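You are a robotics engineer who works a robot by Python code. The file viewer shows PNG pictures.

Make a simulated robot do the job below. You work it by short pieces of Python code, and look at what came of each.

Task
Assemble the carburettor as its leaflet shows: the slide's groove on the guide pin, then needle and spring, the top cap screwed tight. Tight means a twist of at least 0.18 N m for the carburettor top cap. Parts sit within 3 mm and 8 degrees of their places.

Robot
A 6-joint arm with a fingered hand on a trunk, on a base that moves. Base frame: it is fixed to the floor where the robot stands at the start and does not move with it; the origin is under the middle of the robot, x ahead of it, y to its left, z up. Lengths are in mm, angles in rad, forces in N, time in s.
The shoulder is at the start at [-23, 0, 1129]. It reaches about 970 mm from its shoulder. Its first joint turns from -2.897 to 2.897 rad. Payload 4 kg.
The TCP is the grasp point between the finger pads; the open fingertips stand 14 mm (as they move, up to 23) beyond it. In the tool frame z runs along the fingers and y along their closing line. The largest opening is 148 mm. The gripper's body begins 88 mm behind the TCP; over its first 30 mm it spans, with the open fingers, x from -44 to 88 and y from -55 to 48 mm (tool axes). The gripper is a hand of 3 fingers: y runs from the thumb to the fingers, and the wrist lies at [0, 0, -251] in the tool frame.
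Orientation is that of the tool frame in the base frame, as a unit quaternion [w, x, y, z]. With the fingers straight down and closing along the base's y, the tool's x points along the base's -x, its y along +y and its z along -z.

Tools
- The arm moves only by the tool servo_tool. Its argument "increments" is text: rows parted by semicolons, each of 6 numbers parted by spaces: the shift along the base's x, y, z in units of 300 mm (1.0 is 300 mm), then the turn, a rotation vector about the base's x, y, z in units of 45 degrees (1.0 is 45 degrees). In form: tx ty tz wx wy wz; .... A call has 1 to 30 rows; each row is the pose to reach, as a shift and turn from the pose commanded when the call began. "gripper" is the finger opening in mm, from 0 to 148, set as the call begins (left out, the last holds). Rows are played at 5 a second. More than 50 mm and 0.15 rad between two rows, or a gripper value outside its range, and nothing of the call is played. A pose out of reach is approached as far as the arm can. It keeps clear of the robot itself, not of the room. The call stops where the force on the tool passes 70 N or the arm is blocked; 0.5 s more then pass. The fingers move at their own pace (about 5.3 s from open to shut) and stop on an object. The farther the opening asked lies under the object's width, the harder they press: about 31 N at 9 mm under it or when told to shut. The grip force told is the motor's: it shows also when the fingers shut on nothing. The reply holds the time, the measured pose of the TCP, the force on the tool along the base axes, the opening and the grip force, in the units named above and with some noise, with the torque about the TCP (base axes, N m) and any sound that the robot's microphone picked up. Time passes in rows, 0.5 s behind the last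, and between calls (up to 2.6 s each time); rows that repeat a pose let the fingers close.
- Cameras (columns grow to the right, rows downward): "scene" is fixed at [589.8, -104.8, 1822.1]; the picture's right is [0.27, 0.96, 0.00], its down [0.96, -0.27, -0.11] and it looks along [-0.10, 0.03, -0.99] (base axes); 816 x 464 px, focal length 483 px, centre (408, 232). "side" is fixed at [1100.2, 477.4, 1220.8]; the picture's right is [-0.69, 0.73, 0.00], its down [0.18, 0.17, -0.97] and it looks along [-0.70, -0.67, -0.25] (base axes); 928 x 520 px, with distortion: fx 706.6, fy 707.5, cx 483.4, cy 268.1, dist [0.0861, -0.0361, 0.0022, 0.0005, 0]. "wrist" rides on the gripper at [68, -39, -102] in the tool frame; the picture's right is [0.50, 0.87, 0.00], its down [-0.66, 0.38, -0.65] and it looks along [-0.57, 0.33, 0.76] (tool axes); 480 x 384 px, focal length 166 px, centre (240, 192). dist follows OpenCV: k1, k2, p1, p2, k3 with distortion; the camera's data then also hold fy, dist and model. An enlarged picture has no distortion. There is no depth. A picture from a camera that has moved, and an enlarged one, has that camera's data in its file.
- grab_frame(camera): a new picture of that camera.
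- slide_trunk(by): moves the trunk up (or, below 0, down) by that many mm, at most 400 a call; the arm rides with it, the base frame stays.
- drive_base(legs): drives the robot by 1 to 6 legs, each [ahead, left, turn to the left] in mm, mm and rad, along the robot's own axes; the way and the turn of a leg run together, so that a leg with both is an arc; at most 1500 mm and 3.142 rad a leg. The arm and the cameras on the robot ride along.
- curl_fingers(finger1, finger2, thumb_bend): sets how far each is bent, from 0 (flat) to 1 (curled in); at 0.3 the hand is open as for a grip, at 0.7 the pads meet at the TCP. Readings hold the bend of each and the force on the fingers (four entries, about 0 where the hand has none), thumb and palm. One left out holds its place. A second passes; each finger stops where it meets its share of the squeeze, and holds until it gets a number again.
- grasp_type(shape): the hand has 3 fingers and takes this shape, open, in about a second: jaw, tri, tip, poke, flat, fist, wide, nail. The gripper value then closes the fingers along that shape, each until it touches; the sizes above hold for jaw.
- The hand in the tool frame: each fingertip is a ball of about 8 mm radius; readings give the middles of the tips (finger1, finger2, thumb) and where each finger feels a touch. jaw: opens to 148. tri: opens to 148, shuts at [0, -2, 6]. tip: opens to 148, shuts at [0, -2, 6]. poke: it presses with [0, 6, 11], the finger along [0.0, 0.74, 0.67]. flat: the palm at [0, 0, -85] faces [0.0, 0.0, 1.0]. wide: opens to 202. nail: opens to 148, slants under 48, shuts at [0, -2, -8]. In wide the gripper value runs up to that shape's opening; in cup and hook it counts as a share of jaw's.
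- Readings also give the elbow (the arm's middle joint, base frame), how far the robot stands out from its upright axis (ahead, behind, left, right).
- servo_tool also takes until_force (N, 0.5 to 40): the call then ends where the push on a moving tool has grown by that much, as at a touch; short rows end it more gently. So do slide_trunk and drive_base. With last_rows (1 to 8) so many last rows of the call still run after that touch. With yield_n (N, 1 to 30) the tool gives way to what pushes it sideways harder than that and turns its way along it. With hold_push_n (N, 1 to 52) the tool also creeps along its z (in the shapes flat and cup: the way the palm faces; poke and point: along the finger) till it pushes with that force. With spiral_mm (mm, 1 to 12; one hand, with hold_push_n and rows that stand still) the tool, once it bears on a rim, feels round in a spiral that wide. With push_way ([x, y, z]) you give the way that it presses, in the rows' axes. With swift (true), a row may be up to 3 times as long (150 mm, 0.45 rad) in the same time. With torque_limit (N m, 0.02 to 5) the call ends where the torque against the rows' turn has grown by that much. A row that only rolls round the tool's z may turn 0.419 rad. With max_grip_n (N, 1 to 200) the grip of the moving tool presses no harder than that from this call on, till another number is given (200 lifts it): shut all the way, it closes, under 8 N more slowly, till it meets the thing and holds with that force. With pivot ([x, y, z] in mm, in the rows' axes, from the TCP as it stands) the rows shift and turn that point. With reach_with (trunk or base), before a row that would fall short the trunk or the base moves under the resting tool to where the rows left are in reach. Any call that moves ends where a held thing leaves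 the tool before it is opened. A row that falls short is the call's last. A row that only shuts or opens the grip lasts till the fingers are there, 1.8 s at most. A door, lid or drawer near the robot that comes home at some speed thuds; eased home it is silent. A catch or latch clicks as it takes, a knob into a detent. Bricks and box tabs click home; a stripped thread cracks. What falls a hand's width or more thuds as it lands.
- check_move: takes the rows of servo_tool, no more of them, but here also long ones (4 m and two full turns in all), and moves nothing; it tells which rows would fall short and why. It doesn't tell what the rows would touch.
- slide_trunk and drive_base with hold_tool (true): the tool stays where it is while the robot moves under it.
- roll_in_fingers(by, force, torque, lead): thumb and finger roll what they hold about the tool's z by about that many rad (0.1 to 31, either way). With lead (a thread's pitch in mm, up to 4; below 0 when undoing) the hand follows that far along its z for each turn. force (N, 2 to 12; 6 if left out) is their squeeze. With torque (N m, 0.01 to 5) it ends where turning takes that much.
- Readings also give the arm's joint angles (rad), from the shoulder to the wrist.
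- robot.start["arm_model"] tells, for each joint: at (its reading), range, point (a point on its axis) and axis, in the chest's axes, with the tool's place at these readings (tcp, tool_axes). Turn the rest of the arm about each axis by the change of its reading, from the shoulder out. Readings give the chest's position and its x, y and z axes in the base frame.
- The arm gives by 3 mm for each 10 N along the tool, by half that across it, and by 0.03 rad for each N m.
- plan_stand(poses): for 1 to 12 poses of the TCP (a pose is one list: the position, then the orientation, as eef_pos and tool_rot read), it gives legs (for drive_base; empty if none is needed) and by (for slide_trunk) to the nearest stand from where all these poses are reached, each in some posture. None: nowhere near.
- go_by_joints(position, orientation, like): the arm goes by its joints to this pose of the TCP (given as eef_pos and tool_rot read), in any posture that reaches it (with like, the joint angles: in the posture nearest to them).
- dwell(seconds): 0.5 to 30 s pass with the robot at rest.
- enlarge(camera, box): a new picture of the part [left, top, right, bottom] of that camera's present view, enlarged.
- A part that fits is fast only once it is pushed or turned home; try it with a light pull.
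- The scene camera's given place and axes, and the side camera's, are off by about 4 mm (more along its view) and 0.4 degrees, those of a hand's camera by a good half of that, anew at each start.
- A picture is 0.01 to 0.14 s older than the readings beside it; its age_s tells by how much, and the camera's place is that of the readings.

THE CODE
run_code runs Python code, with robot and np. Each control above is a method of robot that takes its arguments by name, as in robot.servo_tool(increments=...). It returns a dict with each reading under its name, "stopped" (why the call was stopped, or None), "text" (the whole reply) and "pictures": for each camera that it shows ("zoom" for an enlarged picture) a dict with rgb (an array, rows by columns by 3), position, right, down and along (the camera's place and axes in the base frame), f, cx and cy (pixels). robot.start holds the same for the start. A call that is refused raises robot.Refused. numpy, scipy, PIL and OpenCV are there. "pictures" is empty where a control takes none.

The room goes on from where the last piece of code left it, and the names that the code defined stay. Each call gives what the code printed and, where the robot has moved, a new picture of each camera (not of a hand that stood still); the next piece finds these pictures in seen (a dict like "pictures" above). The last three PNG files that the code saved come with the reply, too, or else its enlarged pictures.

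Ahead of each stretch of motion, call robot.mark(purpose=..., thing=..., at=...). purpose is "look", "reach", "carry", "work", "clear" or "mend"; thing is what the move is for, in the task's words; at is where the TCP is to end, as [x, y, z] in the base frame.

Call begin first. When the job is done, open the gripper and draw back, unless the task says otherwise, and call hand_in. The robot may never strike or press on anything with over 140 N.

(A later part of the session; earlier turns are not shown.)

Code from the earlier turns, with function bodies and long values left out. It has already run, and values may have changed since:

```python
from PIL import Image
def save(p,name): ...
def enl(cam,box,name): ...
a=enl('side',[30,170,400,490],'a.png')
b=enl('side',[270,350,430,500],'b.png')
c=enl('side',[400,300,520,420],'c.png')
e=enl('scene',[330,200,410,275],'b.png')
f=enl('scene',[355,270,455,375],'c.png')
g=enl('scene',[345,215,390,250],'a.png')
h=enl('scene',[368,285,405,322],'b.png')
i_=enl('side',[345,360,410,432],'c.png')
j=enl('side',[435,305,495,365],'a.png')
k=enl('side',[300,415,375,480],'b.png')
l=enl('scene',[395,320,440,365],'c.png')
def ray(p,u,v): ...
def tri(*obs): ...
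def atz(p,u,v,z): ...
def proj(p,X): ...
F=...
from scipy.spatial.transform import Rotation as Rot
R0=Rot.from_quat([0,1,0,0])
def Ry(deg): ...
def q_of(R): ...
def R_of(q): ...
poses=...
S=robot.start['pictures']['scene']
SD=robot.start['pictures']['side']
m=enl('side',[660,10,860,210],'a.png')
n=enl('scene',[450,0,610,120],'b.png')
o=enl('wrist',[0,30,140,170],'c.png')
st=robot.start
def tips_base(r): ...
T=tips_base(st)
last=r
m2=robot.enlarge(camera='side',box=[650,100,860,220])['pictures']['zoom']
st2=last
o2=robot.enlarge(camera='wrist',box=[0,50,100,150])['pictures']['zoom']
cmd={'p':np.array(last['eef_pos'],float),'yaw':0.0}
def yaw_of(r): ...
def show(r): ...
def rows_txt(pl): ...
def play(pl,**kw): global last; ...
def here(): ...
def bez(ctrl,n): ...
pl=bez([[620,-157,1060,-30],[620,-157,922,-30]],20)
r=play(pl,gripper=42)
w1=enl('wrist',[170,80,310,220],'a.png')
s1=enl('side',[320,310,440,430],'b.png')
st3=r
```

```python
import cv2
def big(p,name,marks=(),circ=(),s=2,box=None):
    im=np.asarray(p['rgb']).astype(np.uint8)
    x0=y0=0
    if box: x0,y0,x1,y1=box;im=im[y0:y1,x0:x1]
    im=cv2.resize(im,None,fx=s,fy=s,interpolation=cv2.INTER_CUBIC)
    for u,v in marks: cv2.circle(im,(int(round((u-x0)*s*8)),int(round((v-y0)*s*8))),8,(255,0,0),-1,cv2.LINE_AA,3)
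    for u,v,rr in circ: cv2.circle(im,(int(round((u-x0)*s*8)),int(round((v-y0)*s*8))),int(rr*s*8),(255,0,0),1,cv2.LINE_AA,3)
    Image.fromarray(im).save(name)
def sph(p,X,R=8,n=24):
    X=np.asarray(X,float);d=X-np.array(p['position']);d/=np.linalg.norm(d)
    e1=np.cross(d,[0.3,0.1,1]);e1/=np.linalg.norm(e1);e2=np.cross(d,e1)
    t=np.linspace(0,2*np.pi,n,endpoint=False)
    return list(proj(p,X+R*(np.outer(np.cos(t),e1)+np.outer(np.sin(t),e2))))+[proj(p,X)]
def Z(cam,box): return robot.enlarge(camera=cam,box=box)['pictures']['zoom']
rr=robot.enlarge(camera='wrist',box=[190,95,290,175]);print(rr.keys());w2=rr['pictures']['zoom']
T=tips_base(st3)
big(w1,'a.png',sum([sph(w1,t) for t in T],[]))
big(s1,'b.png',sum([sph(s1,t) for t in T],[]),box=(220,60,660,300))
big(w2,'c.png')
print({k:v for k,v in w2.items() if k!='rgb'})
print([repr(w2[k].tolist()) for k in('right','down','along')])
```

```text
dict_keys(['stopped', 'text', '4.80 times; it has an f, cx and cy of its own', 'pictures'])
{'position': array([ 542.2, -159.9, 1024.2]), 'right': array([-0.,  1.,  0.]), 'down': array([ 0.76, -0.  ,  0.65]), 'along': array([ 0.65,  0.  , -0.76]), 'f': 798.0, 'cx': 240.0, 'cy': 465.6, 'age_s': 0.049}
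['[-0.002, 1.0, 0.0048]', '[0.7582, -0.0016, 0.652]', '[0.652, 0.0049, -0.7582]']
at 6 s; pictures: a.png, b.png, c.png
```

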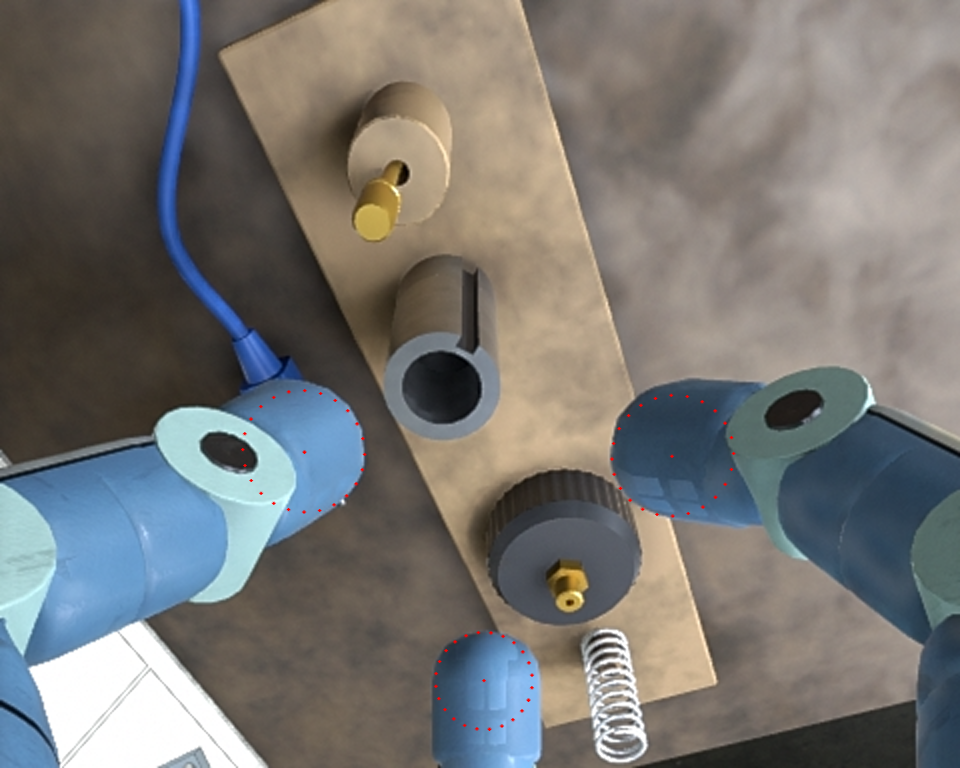

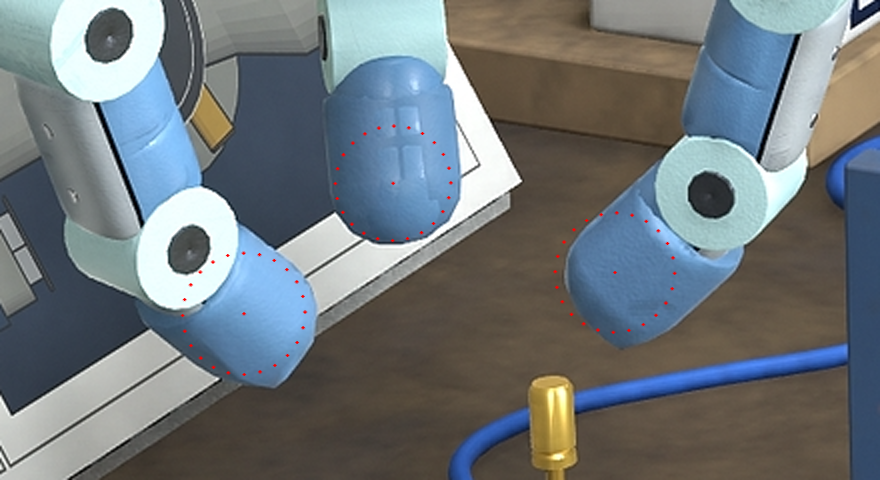

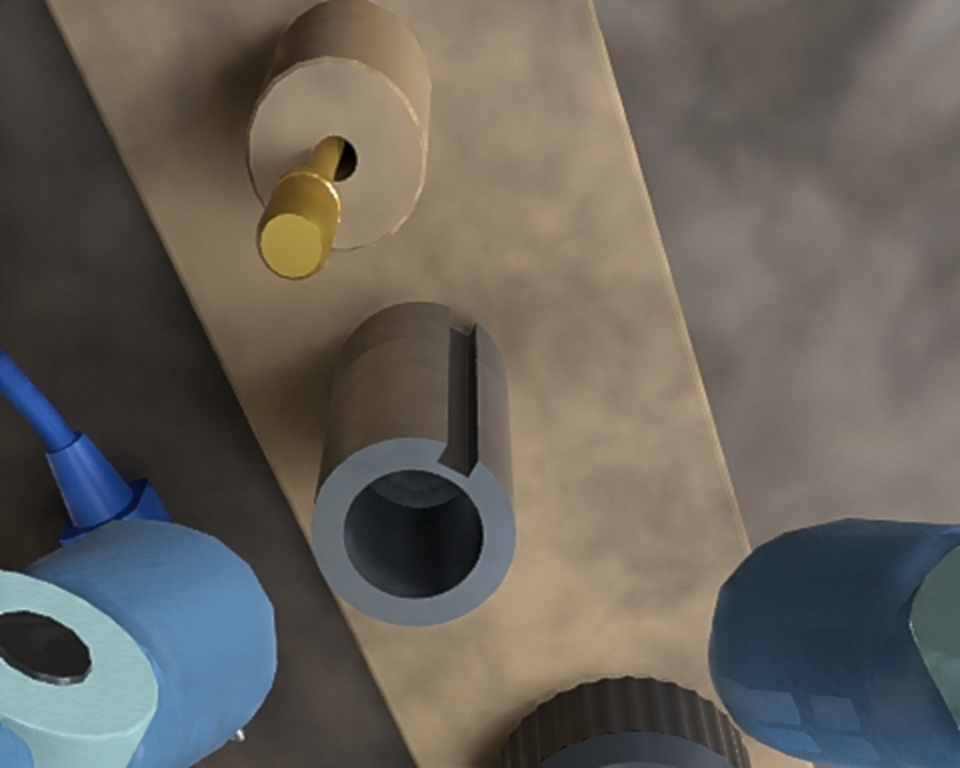

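```python
from scipy.optimize import least_squares
for p in (g,h,l,e,f,n,S): p['cam']='scene'
for p in (a,b,c,i_,j,k,m,m2,s1,SD): p['cam']='side'
for p in (o,o2,w1,w2): p['cam']='wrist'
o['shot']=0;o2['shot']=1;w1['shot']=2;w2['shot']=2
F['slide top']+=[(w2,206.8,267.7),(o,176,334)]
F['needle top']+=[(w2,145.5,122.5)]
F['holder top']+=[(w2,169,79)]
F['cap top']+=[(w1,285,300.5)]
F['spring top']+=[(w1,310.5,372)]
F['tray c1']+=[(w1,358,341)]
F['tray c4']=[(f,221,97),(w1,110,26.5)]
F['bore']+=[(o,86,180)]
F['base c2']+=[(o,231,74)]
def corr(p,x):
    q=dict(p);B=np.array([p['right'],p['down'],p['along']]).T
    q['position']=np.array(p['position'])+B@x[:3]
    B2=B@Rot.from_rotvec(x[3:]/1000).as_matrix()
    q['right'],q['down'],q['along']=B2.T;return q
K=[] # known points: (pic,X,u,v,sigma mm)
T=tips_base(st3)
for t,dv in zip(T,[(0,-1),(1,0),(0,-1)]): K.append((w1,t,*(proj(w1,t)+dv),0.6))
for t,dv in zip(T,[(4.5,2.5),(5,2.5),(0,0)]): K.append((s1,t,*(proj(s1,t)+dv),0.8))
def BA():
    names=list(F);X0=np.array([tri(*F[n_])[0] for n_ in names]);cams=['scene','side','wrist']
    def res(v):
        C={c_:v[6*i:6*i+6] for i,c_ in enumerate(cams)};X=v[18:].reshape(-1,3);R=[]
        for c_,s in zip(cams,[1,1,0.55]): R+=list(C[c_]/(s*np.array([2.5,2.5,4,4.5,4.5,4.5])))
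        for n_,x in zip(names,X):
            for p,u,v_ in F[n_]:
                dist=np.linalg.norm(x-p['position'])
                R+=list((proj(corr(p,C[p['cam']]),x)-[u,v_])/np.hypot(1.0,(0.25 if p['cam']=='wrist' else 0.12)*p['f']/dist)/(2 if ' c' in n_ else 1))
        for p,x,u,v_,s in K:
            R+=list((proj(corr(p,C[p['cam']]),x)-[u,v_])/(s*p['f']/np.linalg.norm(x-p['position'])))
        return np.array(R)
    sol=least_squares(res,np.r_[np.zeros(18),X0.ravel()])
    sd=np.sqrt(np.diag(np.linalg.inv(sol.jac.T@sol.jac)))
    print('rms',np.sqrt(np.mean(sol.fun**2)),'max',abs(sol.fun).max())
    C={c_:sol.x[6*i:6*i+6] for i,c_ in enumerate(cams)};print(C)
    P={n_:x for n_,x in zip(names,sol.x[18:].reshape(-1,3))}
    for n_,s in zip(names,sd[18:].reshape(-1,3)): print(n_,P[n_],s)
    return C,P
C,P=BA()
cp=lambda p:corr(p,C[p['cam']])
def az(v): return np.degrees(np.arctan2(v[1],v[0]))
zs=P['slide top'][2]
print('groove az',az(atz(cp(h),432.5,265,zs)-atz(cp(h),419,320,zs)),az(atz(cp(w2),226.5,234.5,zs)-atz(cp(w2),206.8,267.7,zs)))
print('pin az',az(P['pin']-P['bore']),az(P['base c']-P['base c2'])-90)
```

```text
rms 0.40644548916320505 max 1.779666051124956
{'scene': array([-2.54, -0.99,  1.47,  3.77, -8.01,  0.85]), 'side': array([-0.67, -0.53, -1.25, -0.64,  0.29,  2.87]), 'wrist': array([-0.06,  0.41, -1.93,  0.37, -0.21,  0.13])}
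bore [ 469.86 -163.59  922.69] [0.55 0.51 0.66]
pin [ 473.65 -173.15  921.16] [0.56 0.52 0.68]
slide top [ 620.85 -166.14  868.03] [0.4  0.36 0.5 ]
groove [ 612.28 -161.18  868.06] [0.42 0.39 0.51]
needle top [ 585.71 -175.38  883.64] [0.39 0.36 0.51]
holder top [ 586.26 -173.2   855.75] [0.41 0.37 0.54]
cap top [ 681.74 -137.33  858.15] [0.47 0.42 0.53]
spring top [ 721.95 -122.26  868.04] [0.53 0.46 0.55]
tray c1 [739.75 -85.95 827.08] [0.8  0.8  0.93]
tray c2 [ 759.36 -137.41  827.62] [0.85 0.99 1.09]
tray c3 [ 553.99 -155.36  827.61] [0.91 0.93 1.12]
base c [ 507.41 -107.13  826.75] [0.81 0.78 1.  ]
base c2 [ 405.07 -145.94  826.31] [0.88 0.8  1.12]
tray c4 [ 572.35 -206.77  831.26] [0.86 1.24 5.78]
groove az 150.37573185399995 150.255624921535
pin az -68.34101582045903 -69.2336181688734
at 6 s; pictures: none, as the robot has not moved
```

```python
robot.mark(purpose='reach',thing='slide',at=[620.8,-166.1,867])
r=play(bez([[620.4,-164.9,905,-30],[620.4,-164.9,866,-30]],7),gripper=34)
w3=enl('wrist',[195,145,285,217],'c.png');s3=Z('side',[335,365,415,435]);st4=r
def ring(p,X,R,n=36):
    t=np.linspace(0,2*np.pi,n,endpoint=False)
    return list(proj(p,np.asarray(X)+R*np.c_[np.cos(t),np.sin(t),0*t]))
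w3['cam']='wrist';s3['cam']='side'
T=tips_base(r)
big(w3,'c.png',sum([sph(cp(w3),t) for t in T],[])+ring(cp(w3),P['slide top'],11))
big(s3,'b.png',sum([sph(cp(s3),t) for t in T],[])+ring(cp(s3),P['slide top'],11),s=1)
```

```text
max step 11.367223160655453 0.0
t 7.7 stopped None pos [621.0, -164.2, 866.5] ypr [-29.8    0.17   0.19] F [-0.2, -0.4, 0.0] T [0.03, 0.04, 0.01] w 33.7 gf 0.0
  tips [[20.1, 11.5, 5.1], [-20.5, 11.8, 5.9], [0.7, -23.9, 5.8]] ff [0.1, 0.0, 0.0, 0.1, 0.0, 0.1] q [0.405, 0.714, 0.0, 1.588, 0.082, 0.726, -1.513]
c.png (384, 480, 3) {'position': array([ 543.3, -167.5,  969.5]), 'right': array([-0.  ,  1.  ,  0.01]), 'down': array([ 0.76, -0.  ,  0.65]), 'along': array([ 0.65,  0.01, -0.76]), 'f': 886.6, 'cx': 240.0, 'cy': 250.7, 'age_s': 0.027}
at 8 s; pictures: scene, wrist, side, c.png, b.png
```

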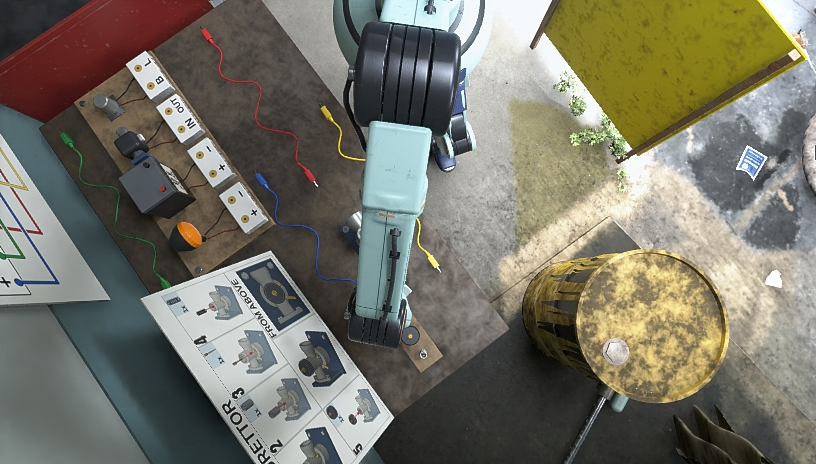

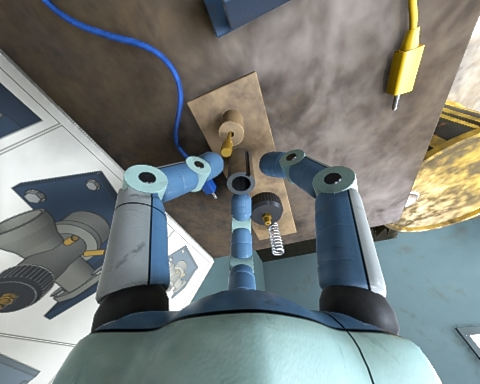

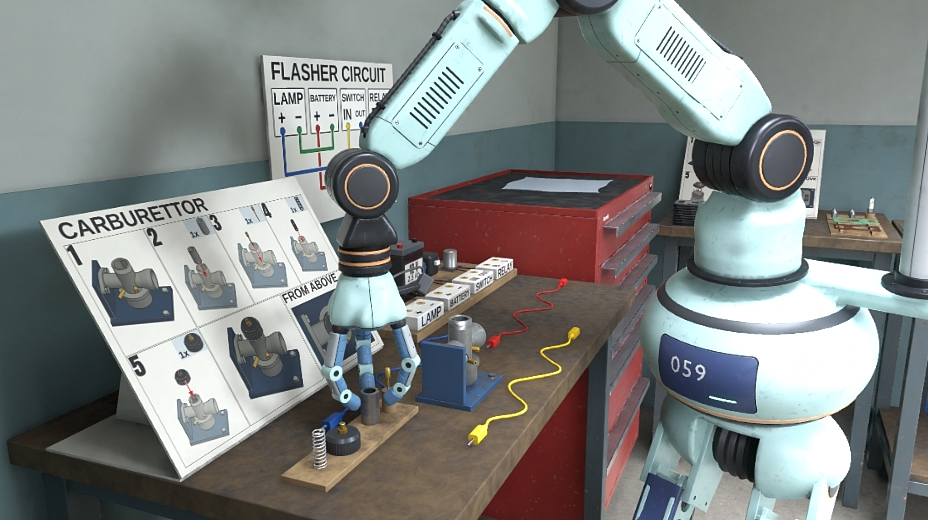

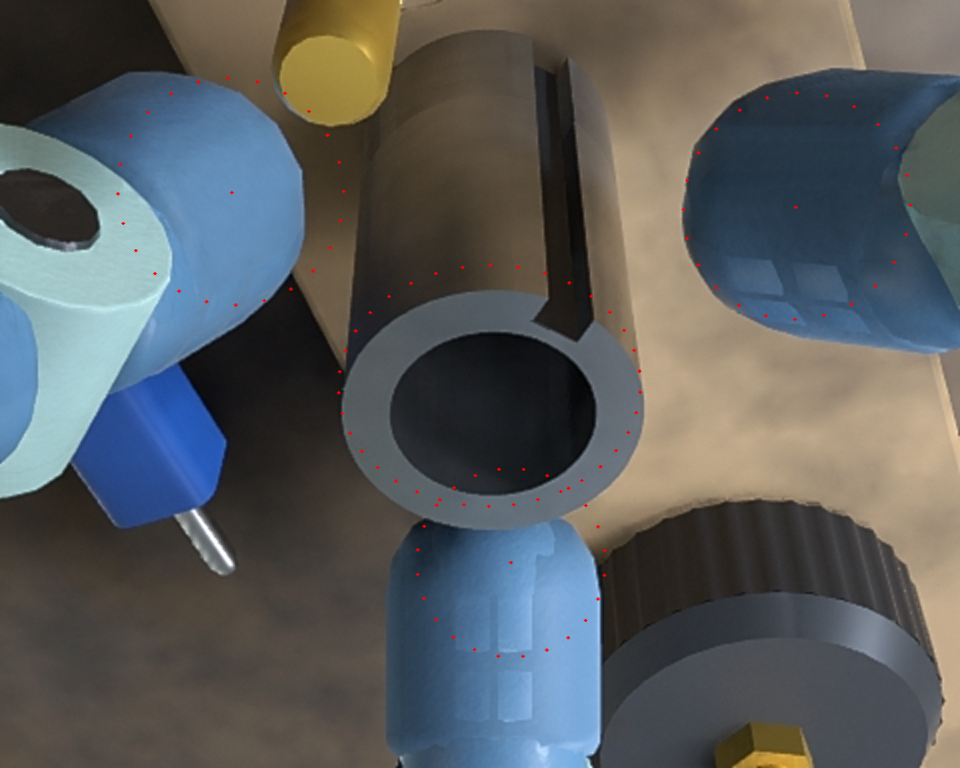

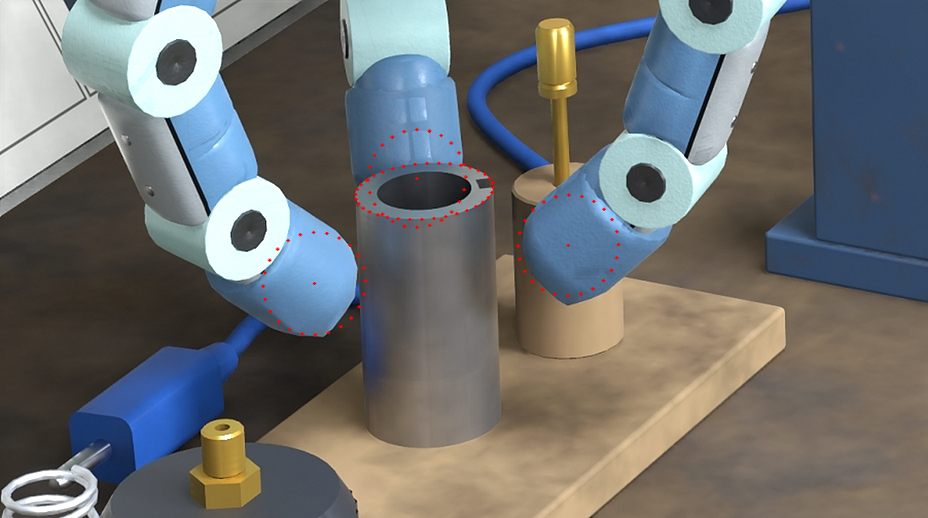

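```python
for _ in range(6):
    rr=robot.grab_frame(camera='wrist');p=rr['pictures']['wrist'];print(p['position'],p['right'].tolist(),p['along'].tolist(),rr.get('eef_pos'),rr.get('time'))
print(rr.keys(),rr['text'])
print(last['pictures']['wrist']['position'] if 'wrist' in last['pictures'] else None,seen['wrist']['position'])
for r_,p in((robot.start,o),(st2,o2),(st3,w1),(st4,w3)):
    print(R_of(r_['tool_rot']).inv().apply(p['position']-np.array(r_['eef_pos'])),r_['tool_rot'],r_['chest position'])
```

```text
[ 543.3 -167.5  969.5] [-0.002, 1.0, 0.0062] [0.6536, 0.006, -0.7569] None None
[ 543.3 -167.5  969.5] [-0.002, 1.0, 0.0062] [0.6536, 0.006, -0.7569] None None
[ 543.3 -167.5  969.5] [-0.002, 1.0, 0.0062] [0.6536, 0.006, -0.7569] None None
[ 543.3 -167.5  969.5] [-0.002, 1.0, 0.0062] [0.6536, 0.006, -0.7569] None None
[ 543.3 -167.5  969.5] [-0.002, 1.0, 0.0062] [0.6536, 0.006, -0.7569] None None
[ 543.3 -167.5  969.5] [-0.002, 1.0, 0.0062] [0.6536, 0.006, -0.7569] None None
dict_keys(['stopped', 'text', 'taken', 'pictures']) taken
None [ 543.3 -167.5  969.5]
[  67.9  -39.3 -101.8] [0.0, 0.0, 1.0, 0.0] [-54.1, -0.0, 1132.6]
[  68.3  -40.7 -102.6] [0.0, 0.0, 1.0, 0.0] [77.1, 52.1, 1134.2]
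[  67.51  -40.05 -100.58] [-0.002, 0.257, 0.966, 0.002] [76.7, 51.9, 1134.1]
[  66.09  -41.13 -102.94] [-0.001, 0.257, 0.966, 0.002] [76.6, 52.0, 1134.1]
at 8 s; pictures: none, as the robot has not moved
```

```python
w3['cmd']=here();w1['cmd']=w2['cmd']=np.array([620,-157,922,-30.])
r=play([here()]*4,gripper=0,max_grip_n=14)
w4=Z('wrist',[195,145,285,217]);s4=Z('side',[335,365,415,435]);w4['cmd']=here()
big(w4,'c.png');big(s4,'b.png',s=1);print(w4['position'],r['text'])
```

```text
t 9.4 stopped None pos [620.9, -164.1, 866.6] ypr [-29.8    0.17   0.19] F [0.3, 0.3, 0.1] T [-0.03, 0.0, -0.08] w 18.3 gf 9.4
  tips [[14.5, 7.7, 6.5], [-14.5, 8.6, 5.6], [-0.8, -16.7, 4.6]] ff [9.0, 10.0, 0.0, 0.1, 8.9, 0.0] q [0.405, 0.714, 0.0, 1.59, 0.082, 0.724, -1.513]
[ 543.2 -167.4  969.7] time: 9.4
eef_pos: [620.9, -164.1, 866.6]
tool_rot: [-0.001, 0.257, 0.966, 0.002]
force: [0.3, 0.3, 0.1]
mean force: [0.0, -0.22, 0.06]
wrist_torque: [-0.03, 0.0, -0.08]
grip_width: 18.3
grip_force: 9.4
shape: jaw
bend: [0.66, 0.66, 0.65]
finger forces: [9.0, 10.0, 0.0, 0.1, 8.9, 0.0]
fingertips: [[14.5, 7.7, 6.5], [-14.5, 8.6, 5.6], [-0.8, -16.7, 4.6]]
touch: [[8.6, 6.2, 5.7], [-9.9, 5.6, 6.3], [-0.1, -10.7, 5.4]]
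joint angles: [0.405, 0.714, 0.0, 1.59, 0.082, 0.724, -1.513]
elbow: [386.0, -55.3, 1355.8]
joints allow a turn about the tool's z of: [4.538, -1.396]
trunk travel left (down, up): [-278.0, 38.0]
robot x, y, heading: [131.1, 52.1, 0.0]
stands out: [550.0, 275.0, 361.0, 276.0]
chest position: [76.6, 52.0, 1134.1]
chest axes: [[0.9917, -0.0001, -0.1285], [0.0001, 1.0, 0.0], [0.1285, 0.0, 0.9917]]
at 9 s; pictures: scene, wrist, side, c.png, b.png
```

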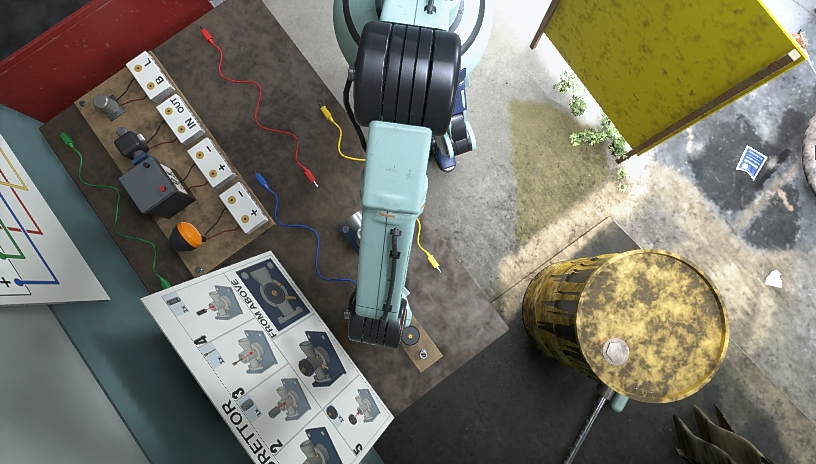

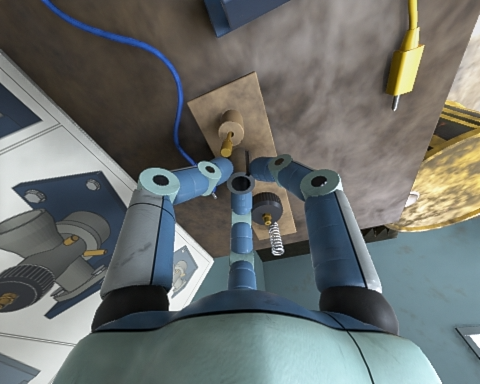

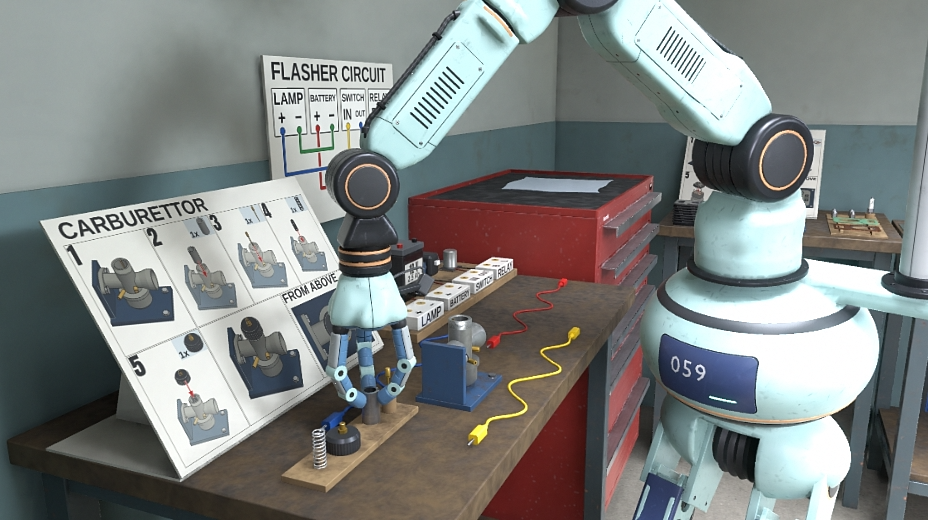

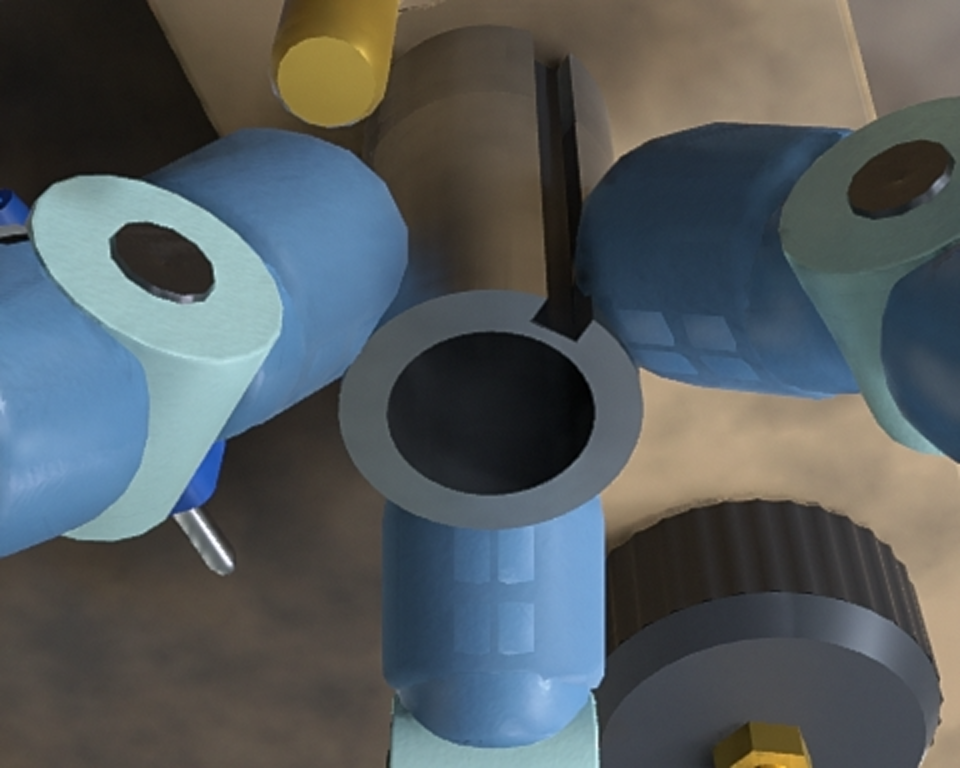

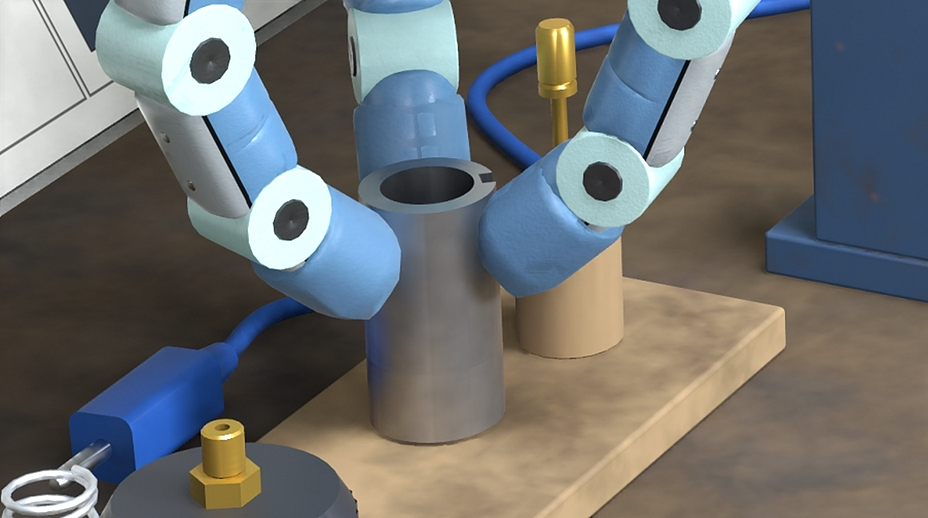

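```python
p0=here();B=np.array([469.6,-163.0])
pl=[[*p0[:2],873,-30],[*p0[:2],890,-30],[*p0[:2],912,-31]]
dy=np.array([5]+[8.4]*25+[3.3]);ys=-31-np.cumsum(dy)
for i in range(27):
    s=np.clip((i-1)/22,0,1);s=3*s*s-2*s**3
    z=np.interp(i,[0,1,2,4,7,21,26],[932,948,960,974,982,980,966])
    pl.append([*(p0[:2]+(B-p0[:2])*s),z,ys[i]])
print(pl[-1]);print(robot.check_move(increments=rows_txt(pl))['text'])
robot.mark(purpose='carry',thing='slide',at=[469.6,-163.0,938])
r=play(pl)
w5=Z('wrist',[195,120,285,200]);s5=Z('side',[425,270,495,340]);w5['cmd']=here();st5=r
big(w5,'c.png');big(s5,'b.png',s=1);print(w5['position'])
```

```text
[np.float64(469.6), np.float64(-163.0), np.float64(966.0), np.float64(-249.3000000000001)]
every row is in reach
fingertips at the last pose, as now bent (base frame): [[466.0, -179.0, 962.0], [457.0, -153.0, 962.0], [485.0, -158.0, 963.0]]
t 15.7 stopped None pos [470.8, -162.9, 967.0] ypr [110.78  -0.25   0.04] F [0.2, -0.4, -1.4] T [0.02, -0.04, 0.01] w 17.8 gf 10.0
  tips [[13.7, 7.8, 4.8], [-15.0, 8.9, 6.1], [-0.1, -15.7, 6.0]] ff [8.1, 9.2, 0.0, 0.1, 8.4, 0.0] q [0.555, 0.274, 0.0, 2.073, 0.11, 0.691, 2.143]
[ 530.8 -215.1 1067.9]
at 16 s; pictures: scene, wrist, side, c.png, b.png
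```

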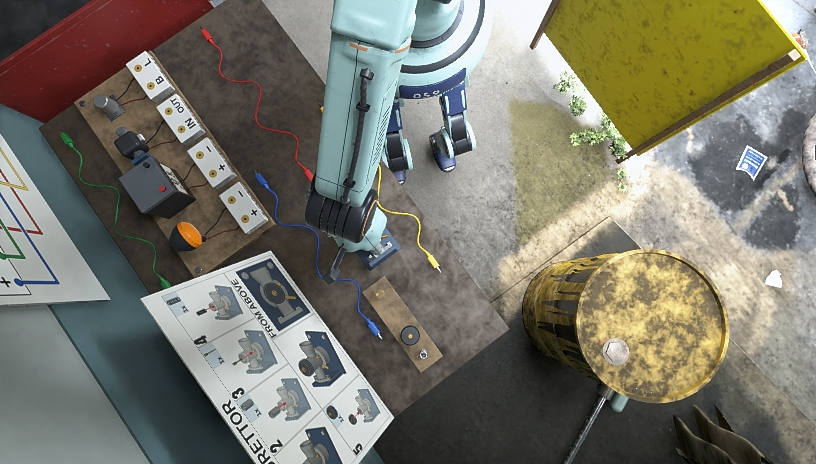

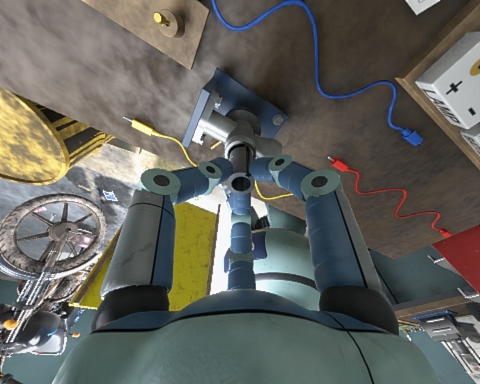

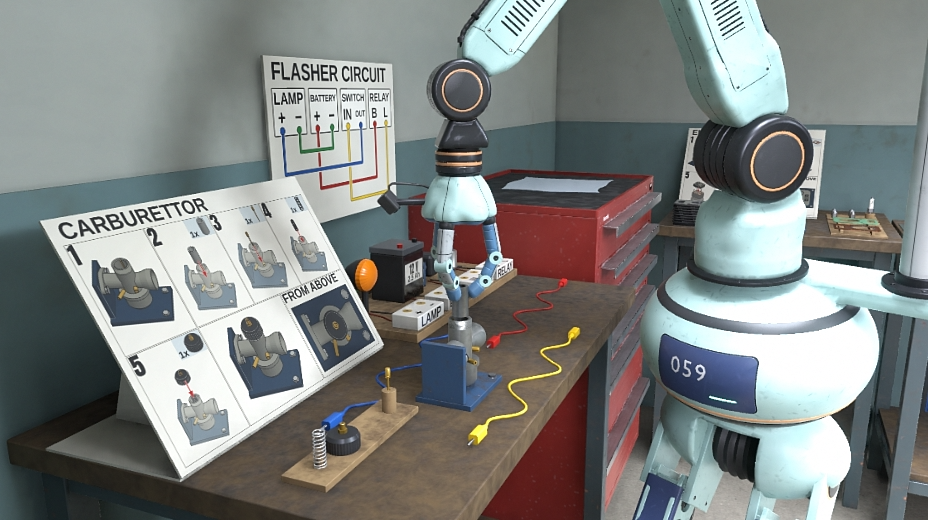

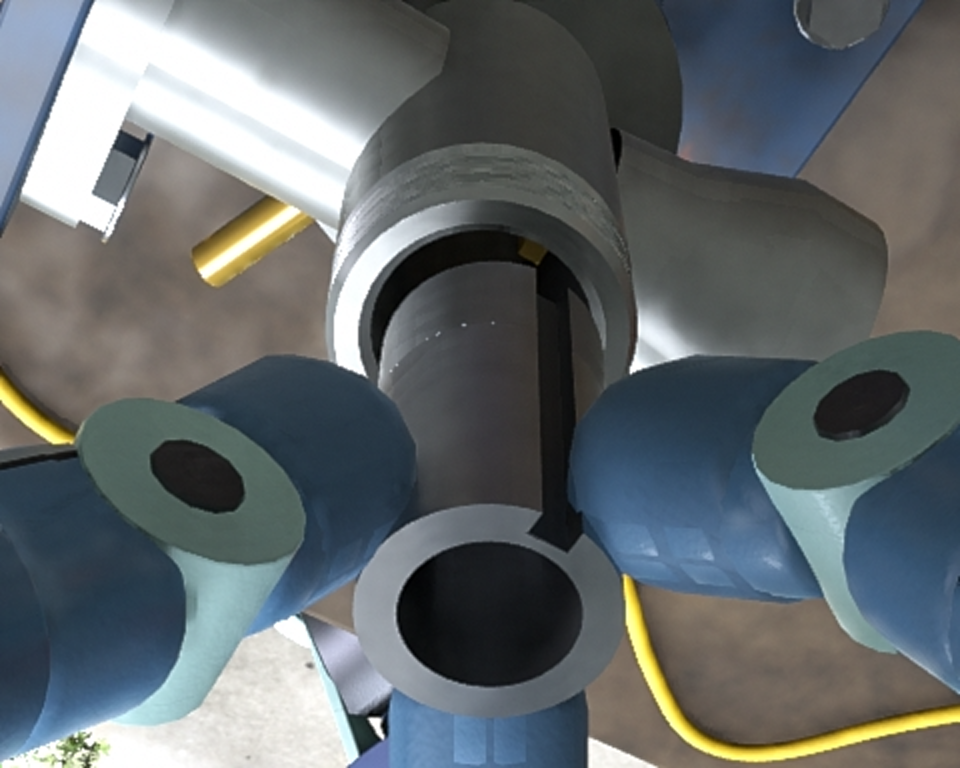

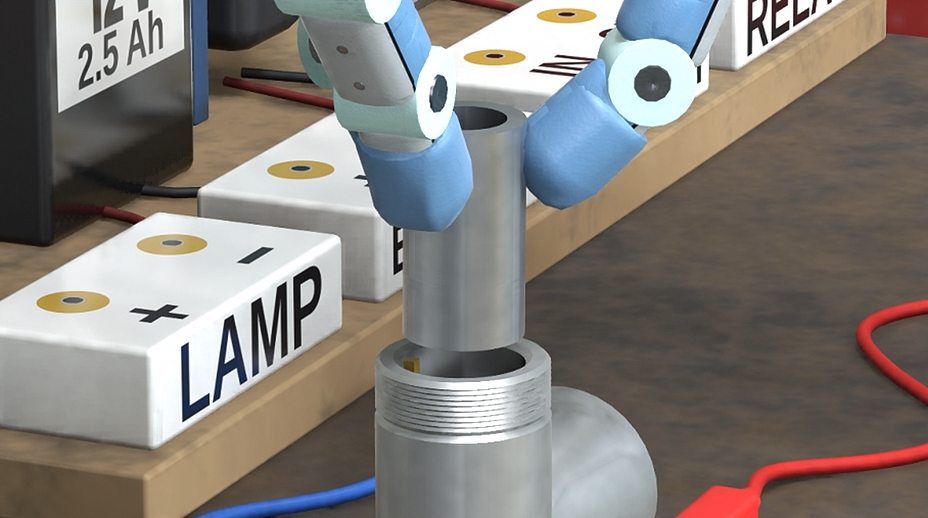

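```python
w6=Z('wrist',[219,135,263,170]);s6=Z('side',[443,303,478,330])
im=np.asarray(w6['rgb']).astype(float);w6b=dict(w6);w6b['rgb']=255*(im/255)**0.55
big(w6b,'c.png');big(s6,'b.png',s=1)
print({k:v for k,v in w6.items() if k!='rgb'})
# wrist camera referred to the commanded pose
Rt=R0.inv();CT=dict(position=np.array([67.9,-39.2,-101.8]),right=Rt.apply(o['right']),down=Rt.apply(o['down']),along=Rt.apply(o['along']))
def wc(p,pose=None):
    pose=p['cmd'] if pose is None else pose
    q=dict(p);R=Ry(pose[3]);q['position']=pose[:3]+R.apply(CT['position'])
    for k_ in('right','down','along'): q[k_]=R.apply(CT[k_])
    return q
q=wc(w5);zt=969.3
ct=atz(q,245,307,zt);print(ct,az(atz(q,274,272,zt)-ct))
q=wc(w4);zt=869.3
ct=atz(q,245.5,207.5,zt);print(ct,az(atz(q,277,165.5,zt)-ct))
```

```text
{'position': array([ 530.8, -215.1, 1067.9]), 'right': array([-0.63, -0.77,  0.  ]), 'down': array([-0.58,  0.48,  0.66]), 'along': array([-0.51,  0.42, -0.75]), 'f': 1813.6, 'cx': 229.1, 'cy': 622.9, 'age_s': 0.018}
[ 470.04 -164.41  969.3 ] -72.25286158740475
[ 619.11 -164.1   869.3 ] 149.60526978981653
at 16 s; pictures: c.png, b.png
```

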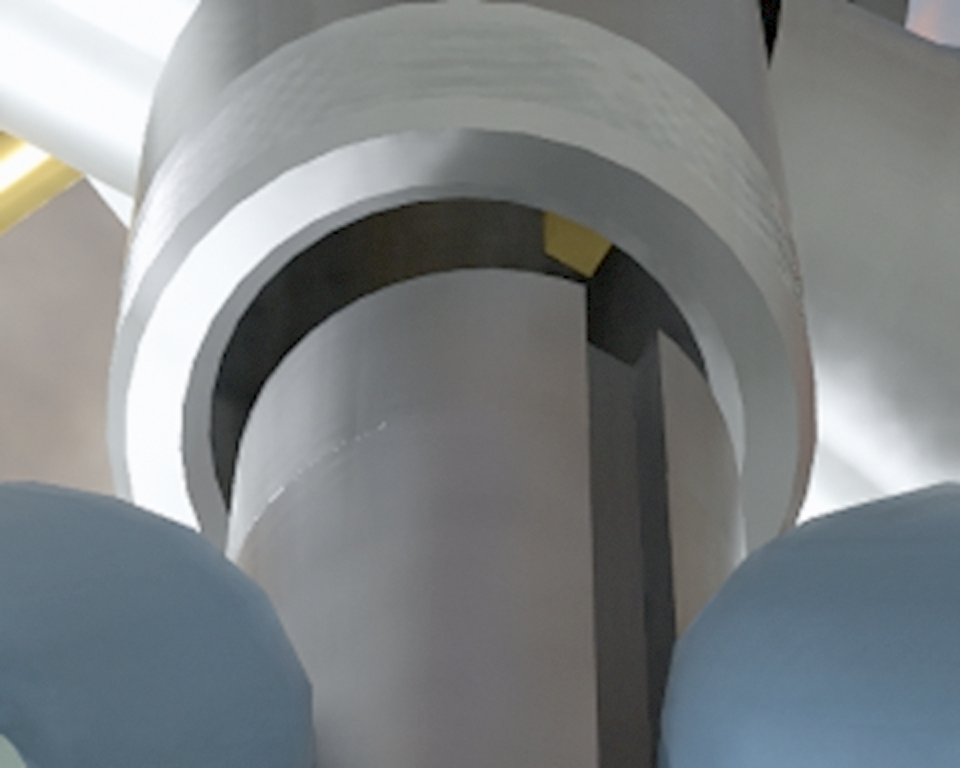

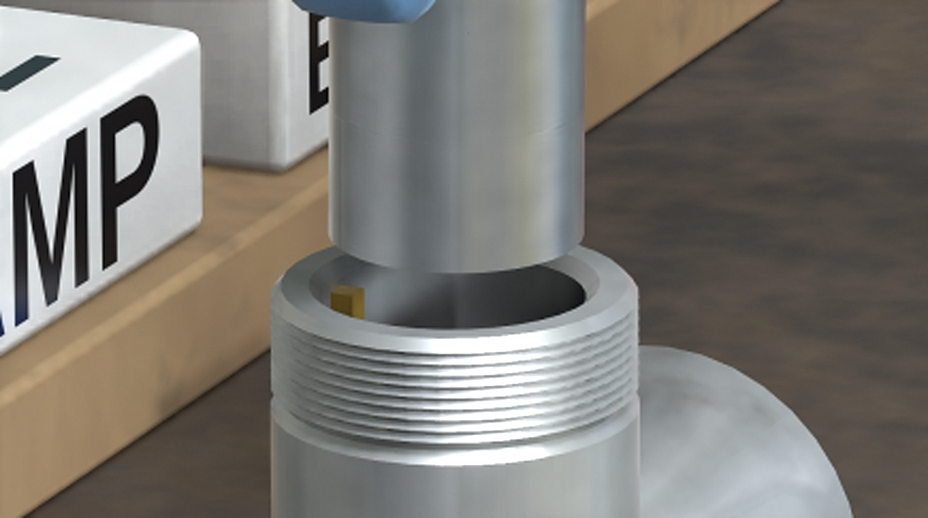

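```python
q=wc(w6,here())
def fitc(q,pts,z,s=2,R=None):
    X=np.array([atz(q,u/s,v/s,z)[:2] for u,v in pts])
    if R is None:
        sol=least_squares(lambda v:np.linalg.norm(X-v[:2],axis=1)-v[2],[*X.mean(0),10])
    else:
        s0=least_squares(lambda v:np.linalg.norm(X-v[:2],axis=1)-v[2],[*X.mean(0),10]).x
        sol=least_squares(lambda v:np.linalg.norm(X-v[:2],axis=1)-R,s0[:2])
    return sol.x,sol.fun
for zr in (921,922.7):
    cr,e_=fitc(q,[(183,420),(744,430),(465,184),(200,520),(190,360)],zr);print('rim',cr,e_)
    pin=np.array([atz(q,u/2,v/2,zr-1.5)[:2] for u,v in[(545,254),(592,277)]]);print(az(pin.mean(0)-cr[:2]),np.linalg.norm(pin[0]-pin[1]),np.linalg.norm(pin.mean(0)-cr[:2]))
    cs,e_=fitc(q,[(490,268),(587,287),(660,330),(330,314),(262,390),(400,280)],zr+5,R=11);print('slide',cs,e_)
    gr=np.array([atz(q,u/2,v/2,zr+5)[:2] for u,v in[(587,287),(660,330)]]);print(az(gr.mean(0)-cs[:2]),np.linalg.norm(gr[0]-gr[1]))
```

```text
rim [ 468.62 -162.47   12.6 ] [-0.04  0.04 -0.09 -0.1   0.18]
-69.2281817565233 2.343959385423285 9.307471523035176
slide [ 468.1  -163.28] [-0.03 -0.02  0.02  0.04 -0.04  0.03]
-71.9021389176574 3.704573260239222
rim [ 469.33 -163.05   12.46] [-0.04  0.04 -0.09 -0.09  0.18]
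-69.25727148238728 2.31708999260323 9.192720448908268
slide [ 468.71 -163.8 ] [-0.01 -0.02 -0.02  0.05 -0.07  0.05]
-71.36265202343286 3.6601601816609506
at 16 s; pictures: none, as the robot has not moved
```

```python
B=np.array([470.3,-162.35]);Y=-246.9
pl=[[*B,z,Y] for z in(965,963.5,962,960.5,959,957,954,950,946,943,940.5)]
r=play(pl,until_force=5);print(r['text'])
w7=Z('wrist',[195,140,285,212]);s7=Z('side',[425,285,495,345]);w7['cmd']=here()
big(w7,'c.png');big(s7,'b.png',s=1)
```

```text
t 18.4 stopped None pos [470.8, -162.7, 941.6] ypr [113.1   -0.16  -0.03] F [0.2, -0.3, -0.5] T [0.02, -0.01, 0.0] w 17.9 gf 10.1
  tips [[13.7, 7.8, 4.8], [-13.5, 7.9, 5.7], [-0.1, -15.7, 6.0]] ff [8.2, 9.6, 0.0, 0.0, 8.5, 0.0] q [0.55, 0.326, 0.0, 2.087, 0.117, 0.623, 2.096]
time: 18.4
eef_pos: [470.8, -162.7, 941.6]
tool_rot: [-0.001, 0.834, -0.551, -0.001]
force: [0.2, -0.3, -0.5]
wrist_torque: [0.02, -0.01, 0.0]
grip_width: 17.9
grip_force: 10.1
shape: jaw
bend: [0.66, 0.65, 0.65]
finger forces: [8.2, 9.6, 0.0, 0.0, 8.5, 0.0]
fingertips: [[13.7, 7.8, 4.8], [-13.5, 7.9, 5.7], [-0.1, -15.7, 6.0]]
touch: [[8.2, 6.4, 6.2], [-10.6, 5.1, 6.0], [-0.8, -10.8, 5.8]]
joint angles: [0.55, 0.326, 0.0, 2.087, 0.117, 0.623, 2.096]
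elbow: [282.5, -27.2, 1452.5]
joints allow a turn about the tool's z of: [0.873, -5.061]
trunk travel left (down, up): [-278.0, 38.0]
robot x, y, heading: [131.1, 52.1, 0.0]
stands out: [430.0, 275.0, 361.0, 288.0]
chest position: [76.7, 52.0, 1134.1]
chest axes: [[0.9917, -0.0001, -0.1286], [0.0001, 1.0, 0.0], [0.1286, 0.0, 0.9917]]
at 18 s; pictures: scene, wrist, side, c.png, b.png
```

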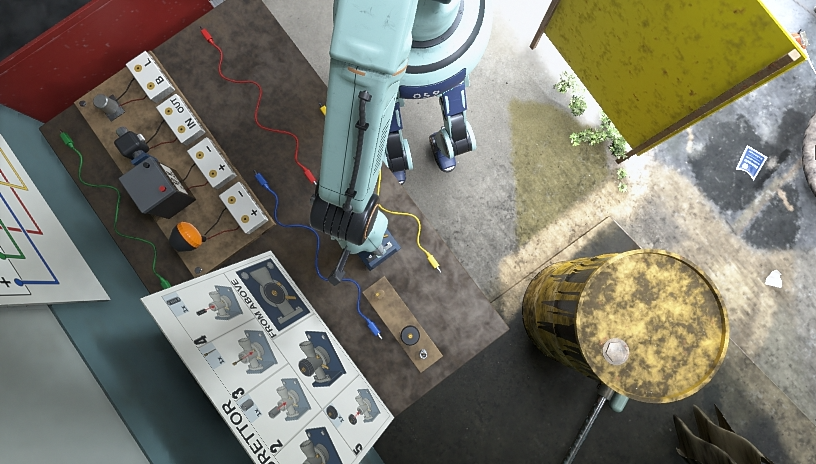

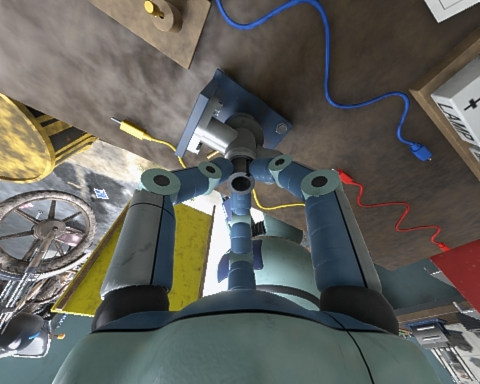

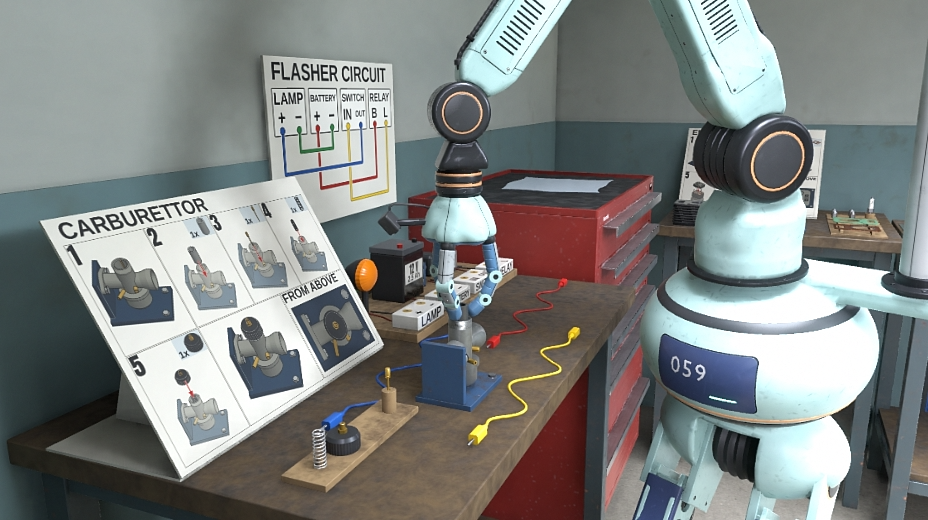

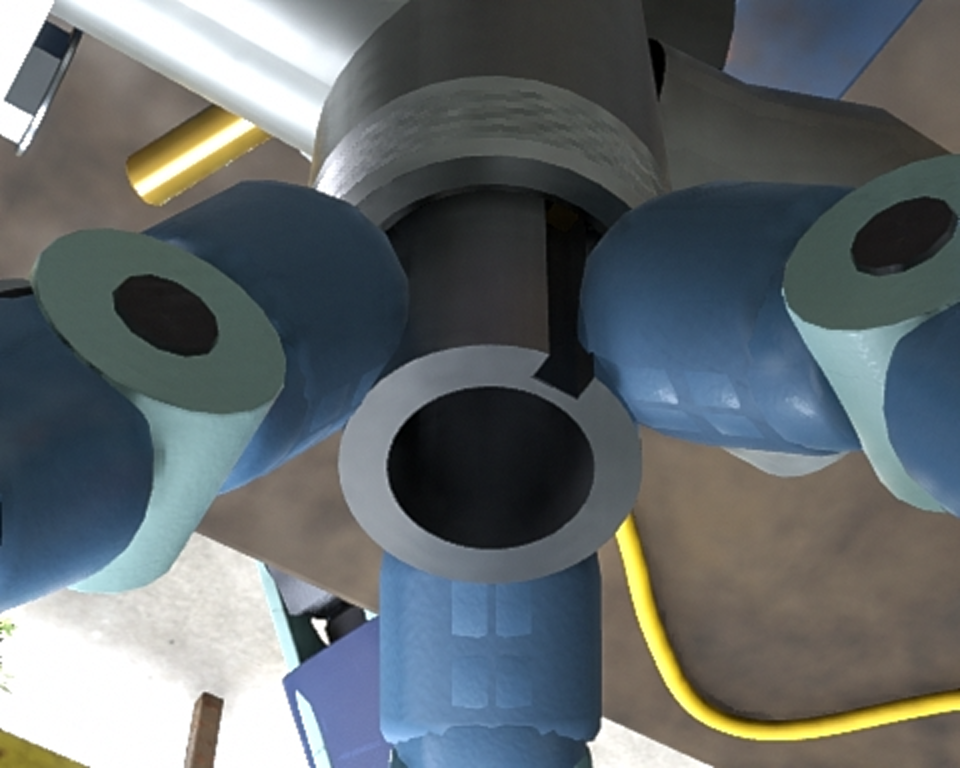

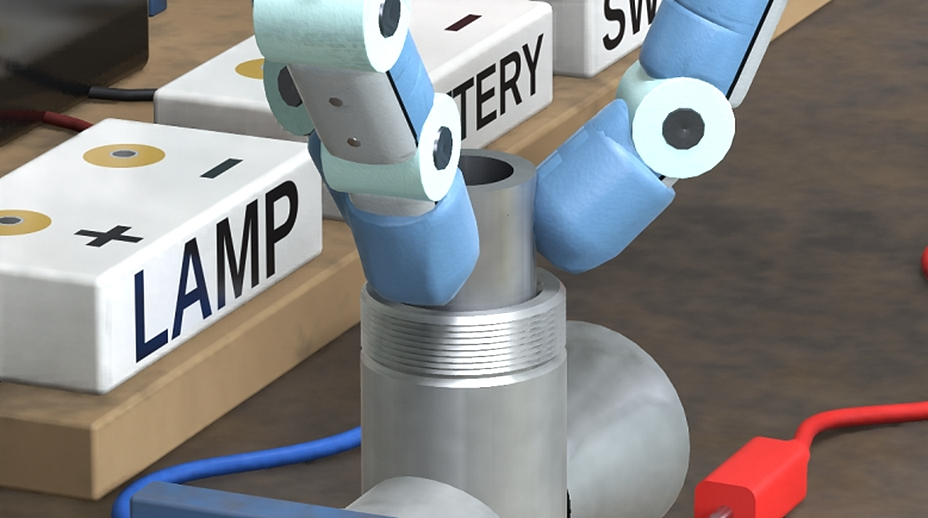

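```python
robot.mark(purpose='clear',thing='slide',at=[*B,941])
r=play([here()]*3,gripper=28);print([l_ for l_ in r['text'].split('\n') if 'sound' in l_ or 'heard' in l_], r.keys())
w8=Z('wrist',[195,140,285,212]);s8=Z('side',[425,285,495,345]);w8['cmd']=here()
def gam(p,g_=0.6):
    q=dict(p);q['rgb']=255*(np.asarray(p['rgb'])/255.)**g_;return q
big(gam(w8),'c.png');big(s8,'b.png',s=1)
w9=Z('wrist',[130,0,200,56]);w9['cmd']=here();big(w9,'a.png')
```

```text
t 19.8 stopped None pos [470.7, -162.7, 941.9] ypr [113.1   -0.16  -0.03] F [0.6, 0.3, -0.6] T [0.01, 0.02, 0.01] w 28.5 gf 0.2
  tips [[19.0, 11.2, 5.9], [-18.8, 11.3, 6.5], [-0.3, -21.6, 5.5]] ff [0.0, 0.1, 0.0, 0.0, 0.0, 0.0] q [0.55, 0.326, 0.0, 2.087, 0.117, 0.625, 2.096]
[] dict_keys(['stopped', 'text', 'time', 'eef_pos', 'tool_rot', 'force', 'mean force', 'wrist_torque', 'grip_width', 'grip_force', 'shape', 'bend', 'finger forces', 'fingertips', 'joint angles', 'elbow', "joints allow a turn about the tool's z of", 'trunk travel left (down, up)', 'robot x, y, heading', 'stands out', 'chest position', 'chest axes', 'pictures'])
at 20 s; pictures: scene, wrist, side, c.png, b.png, a.png
```

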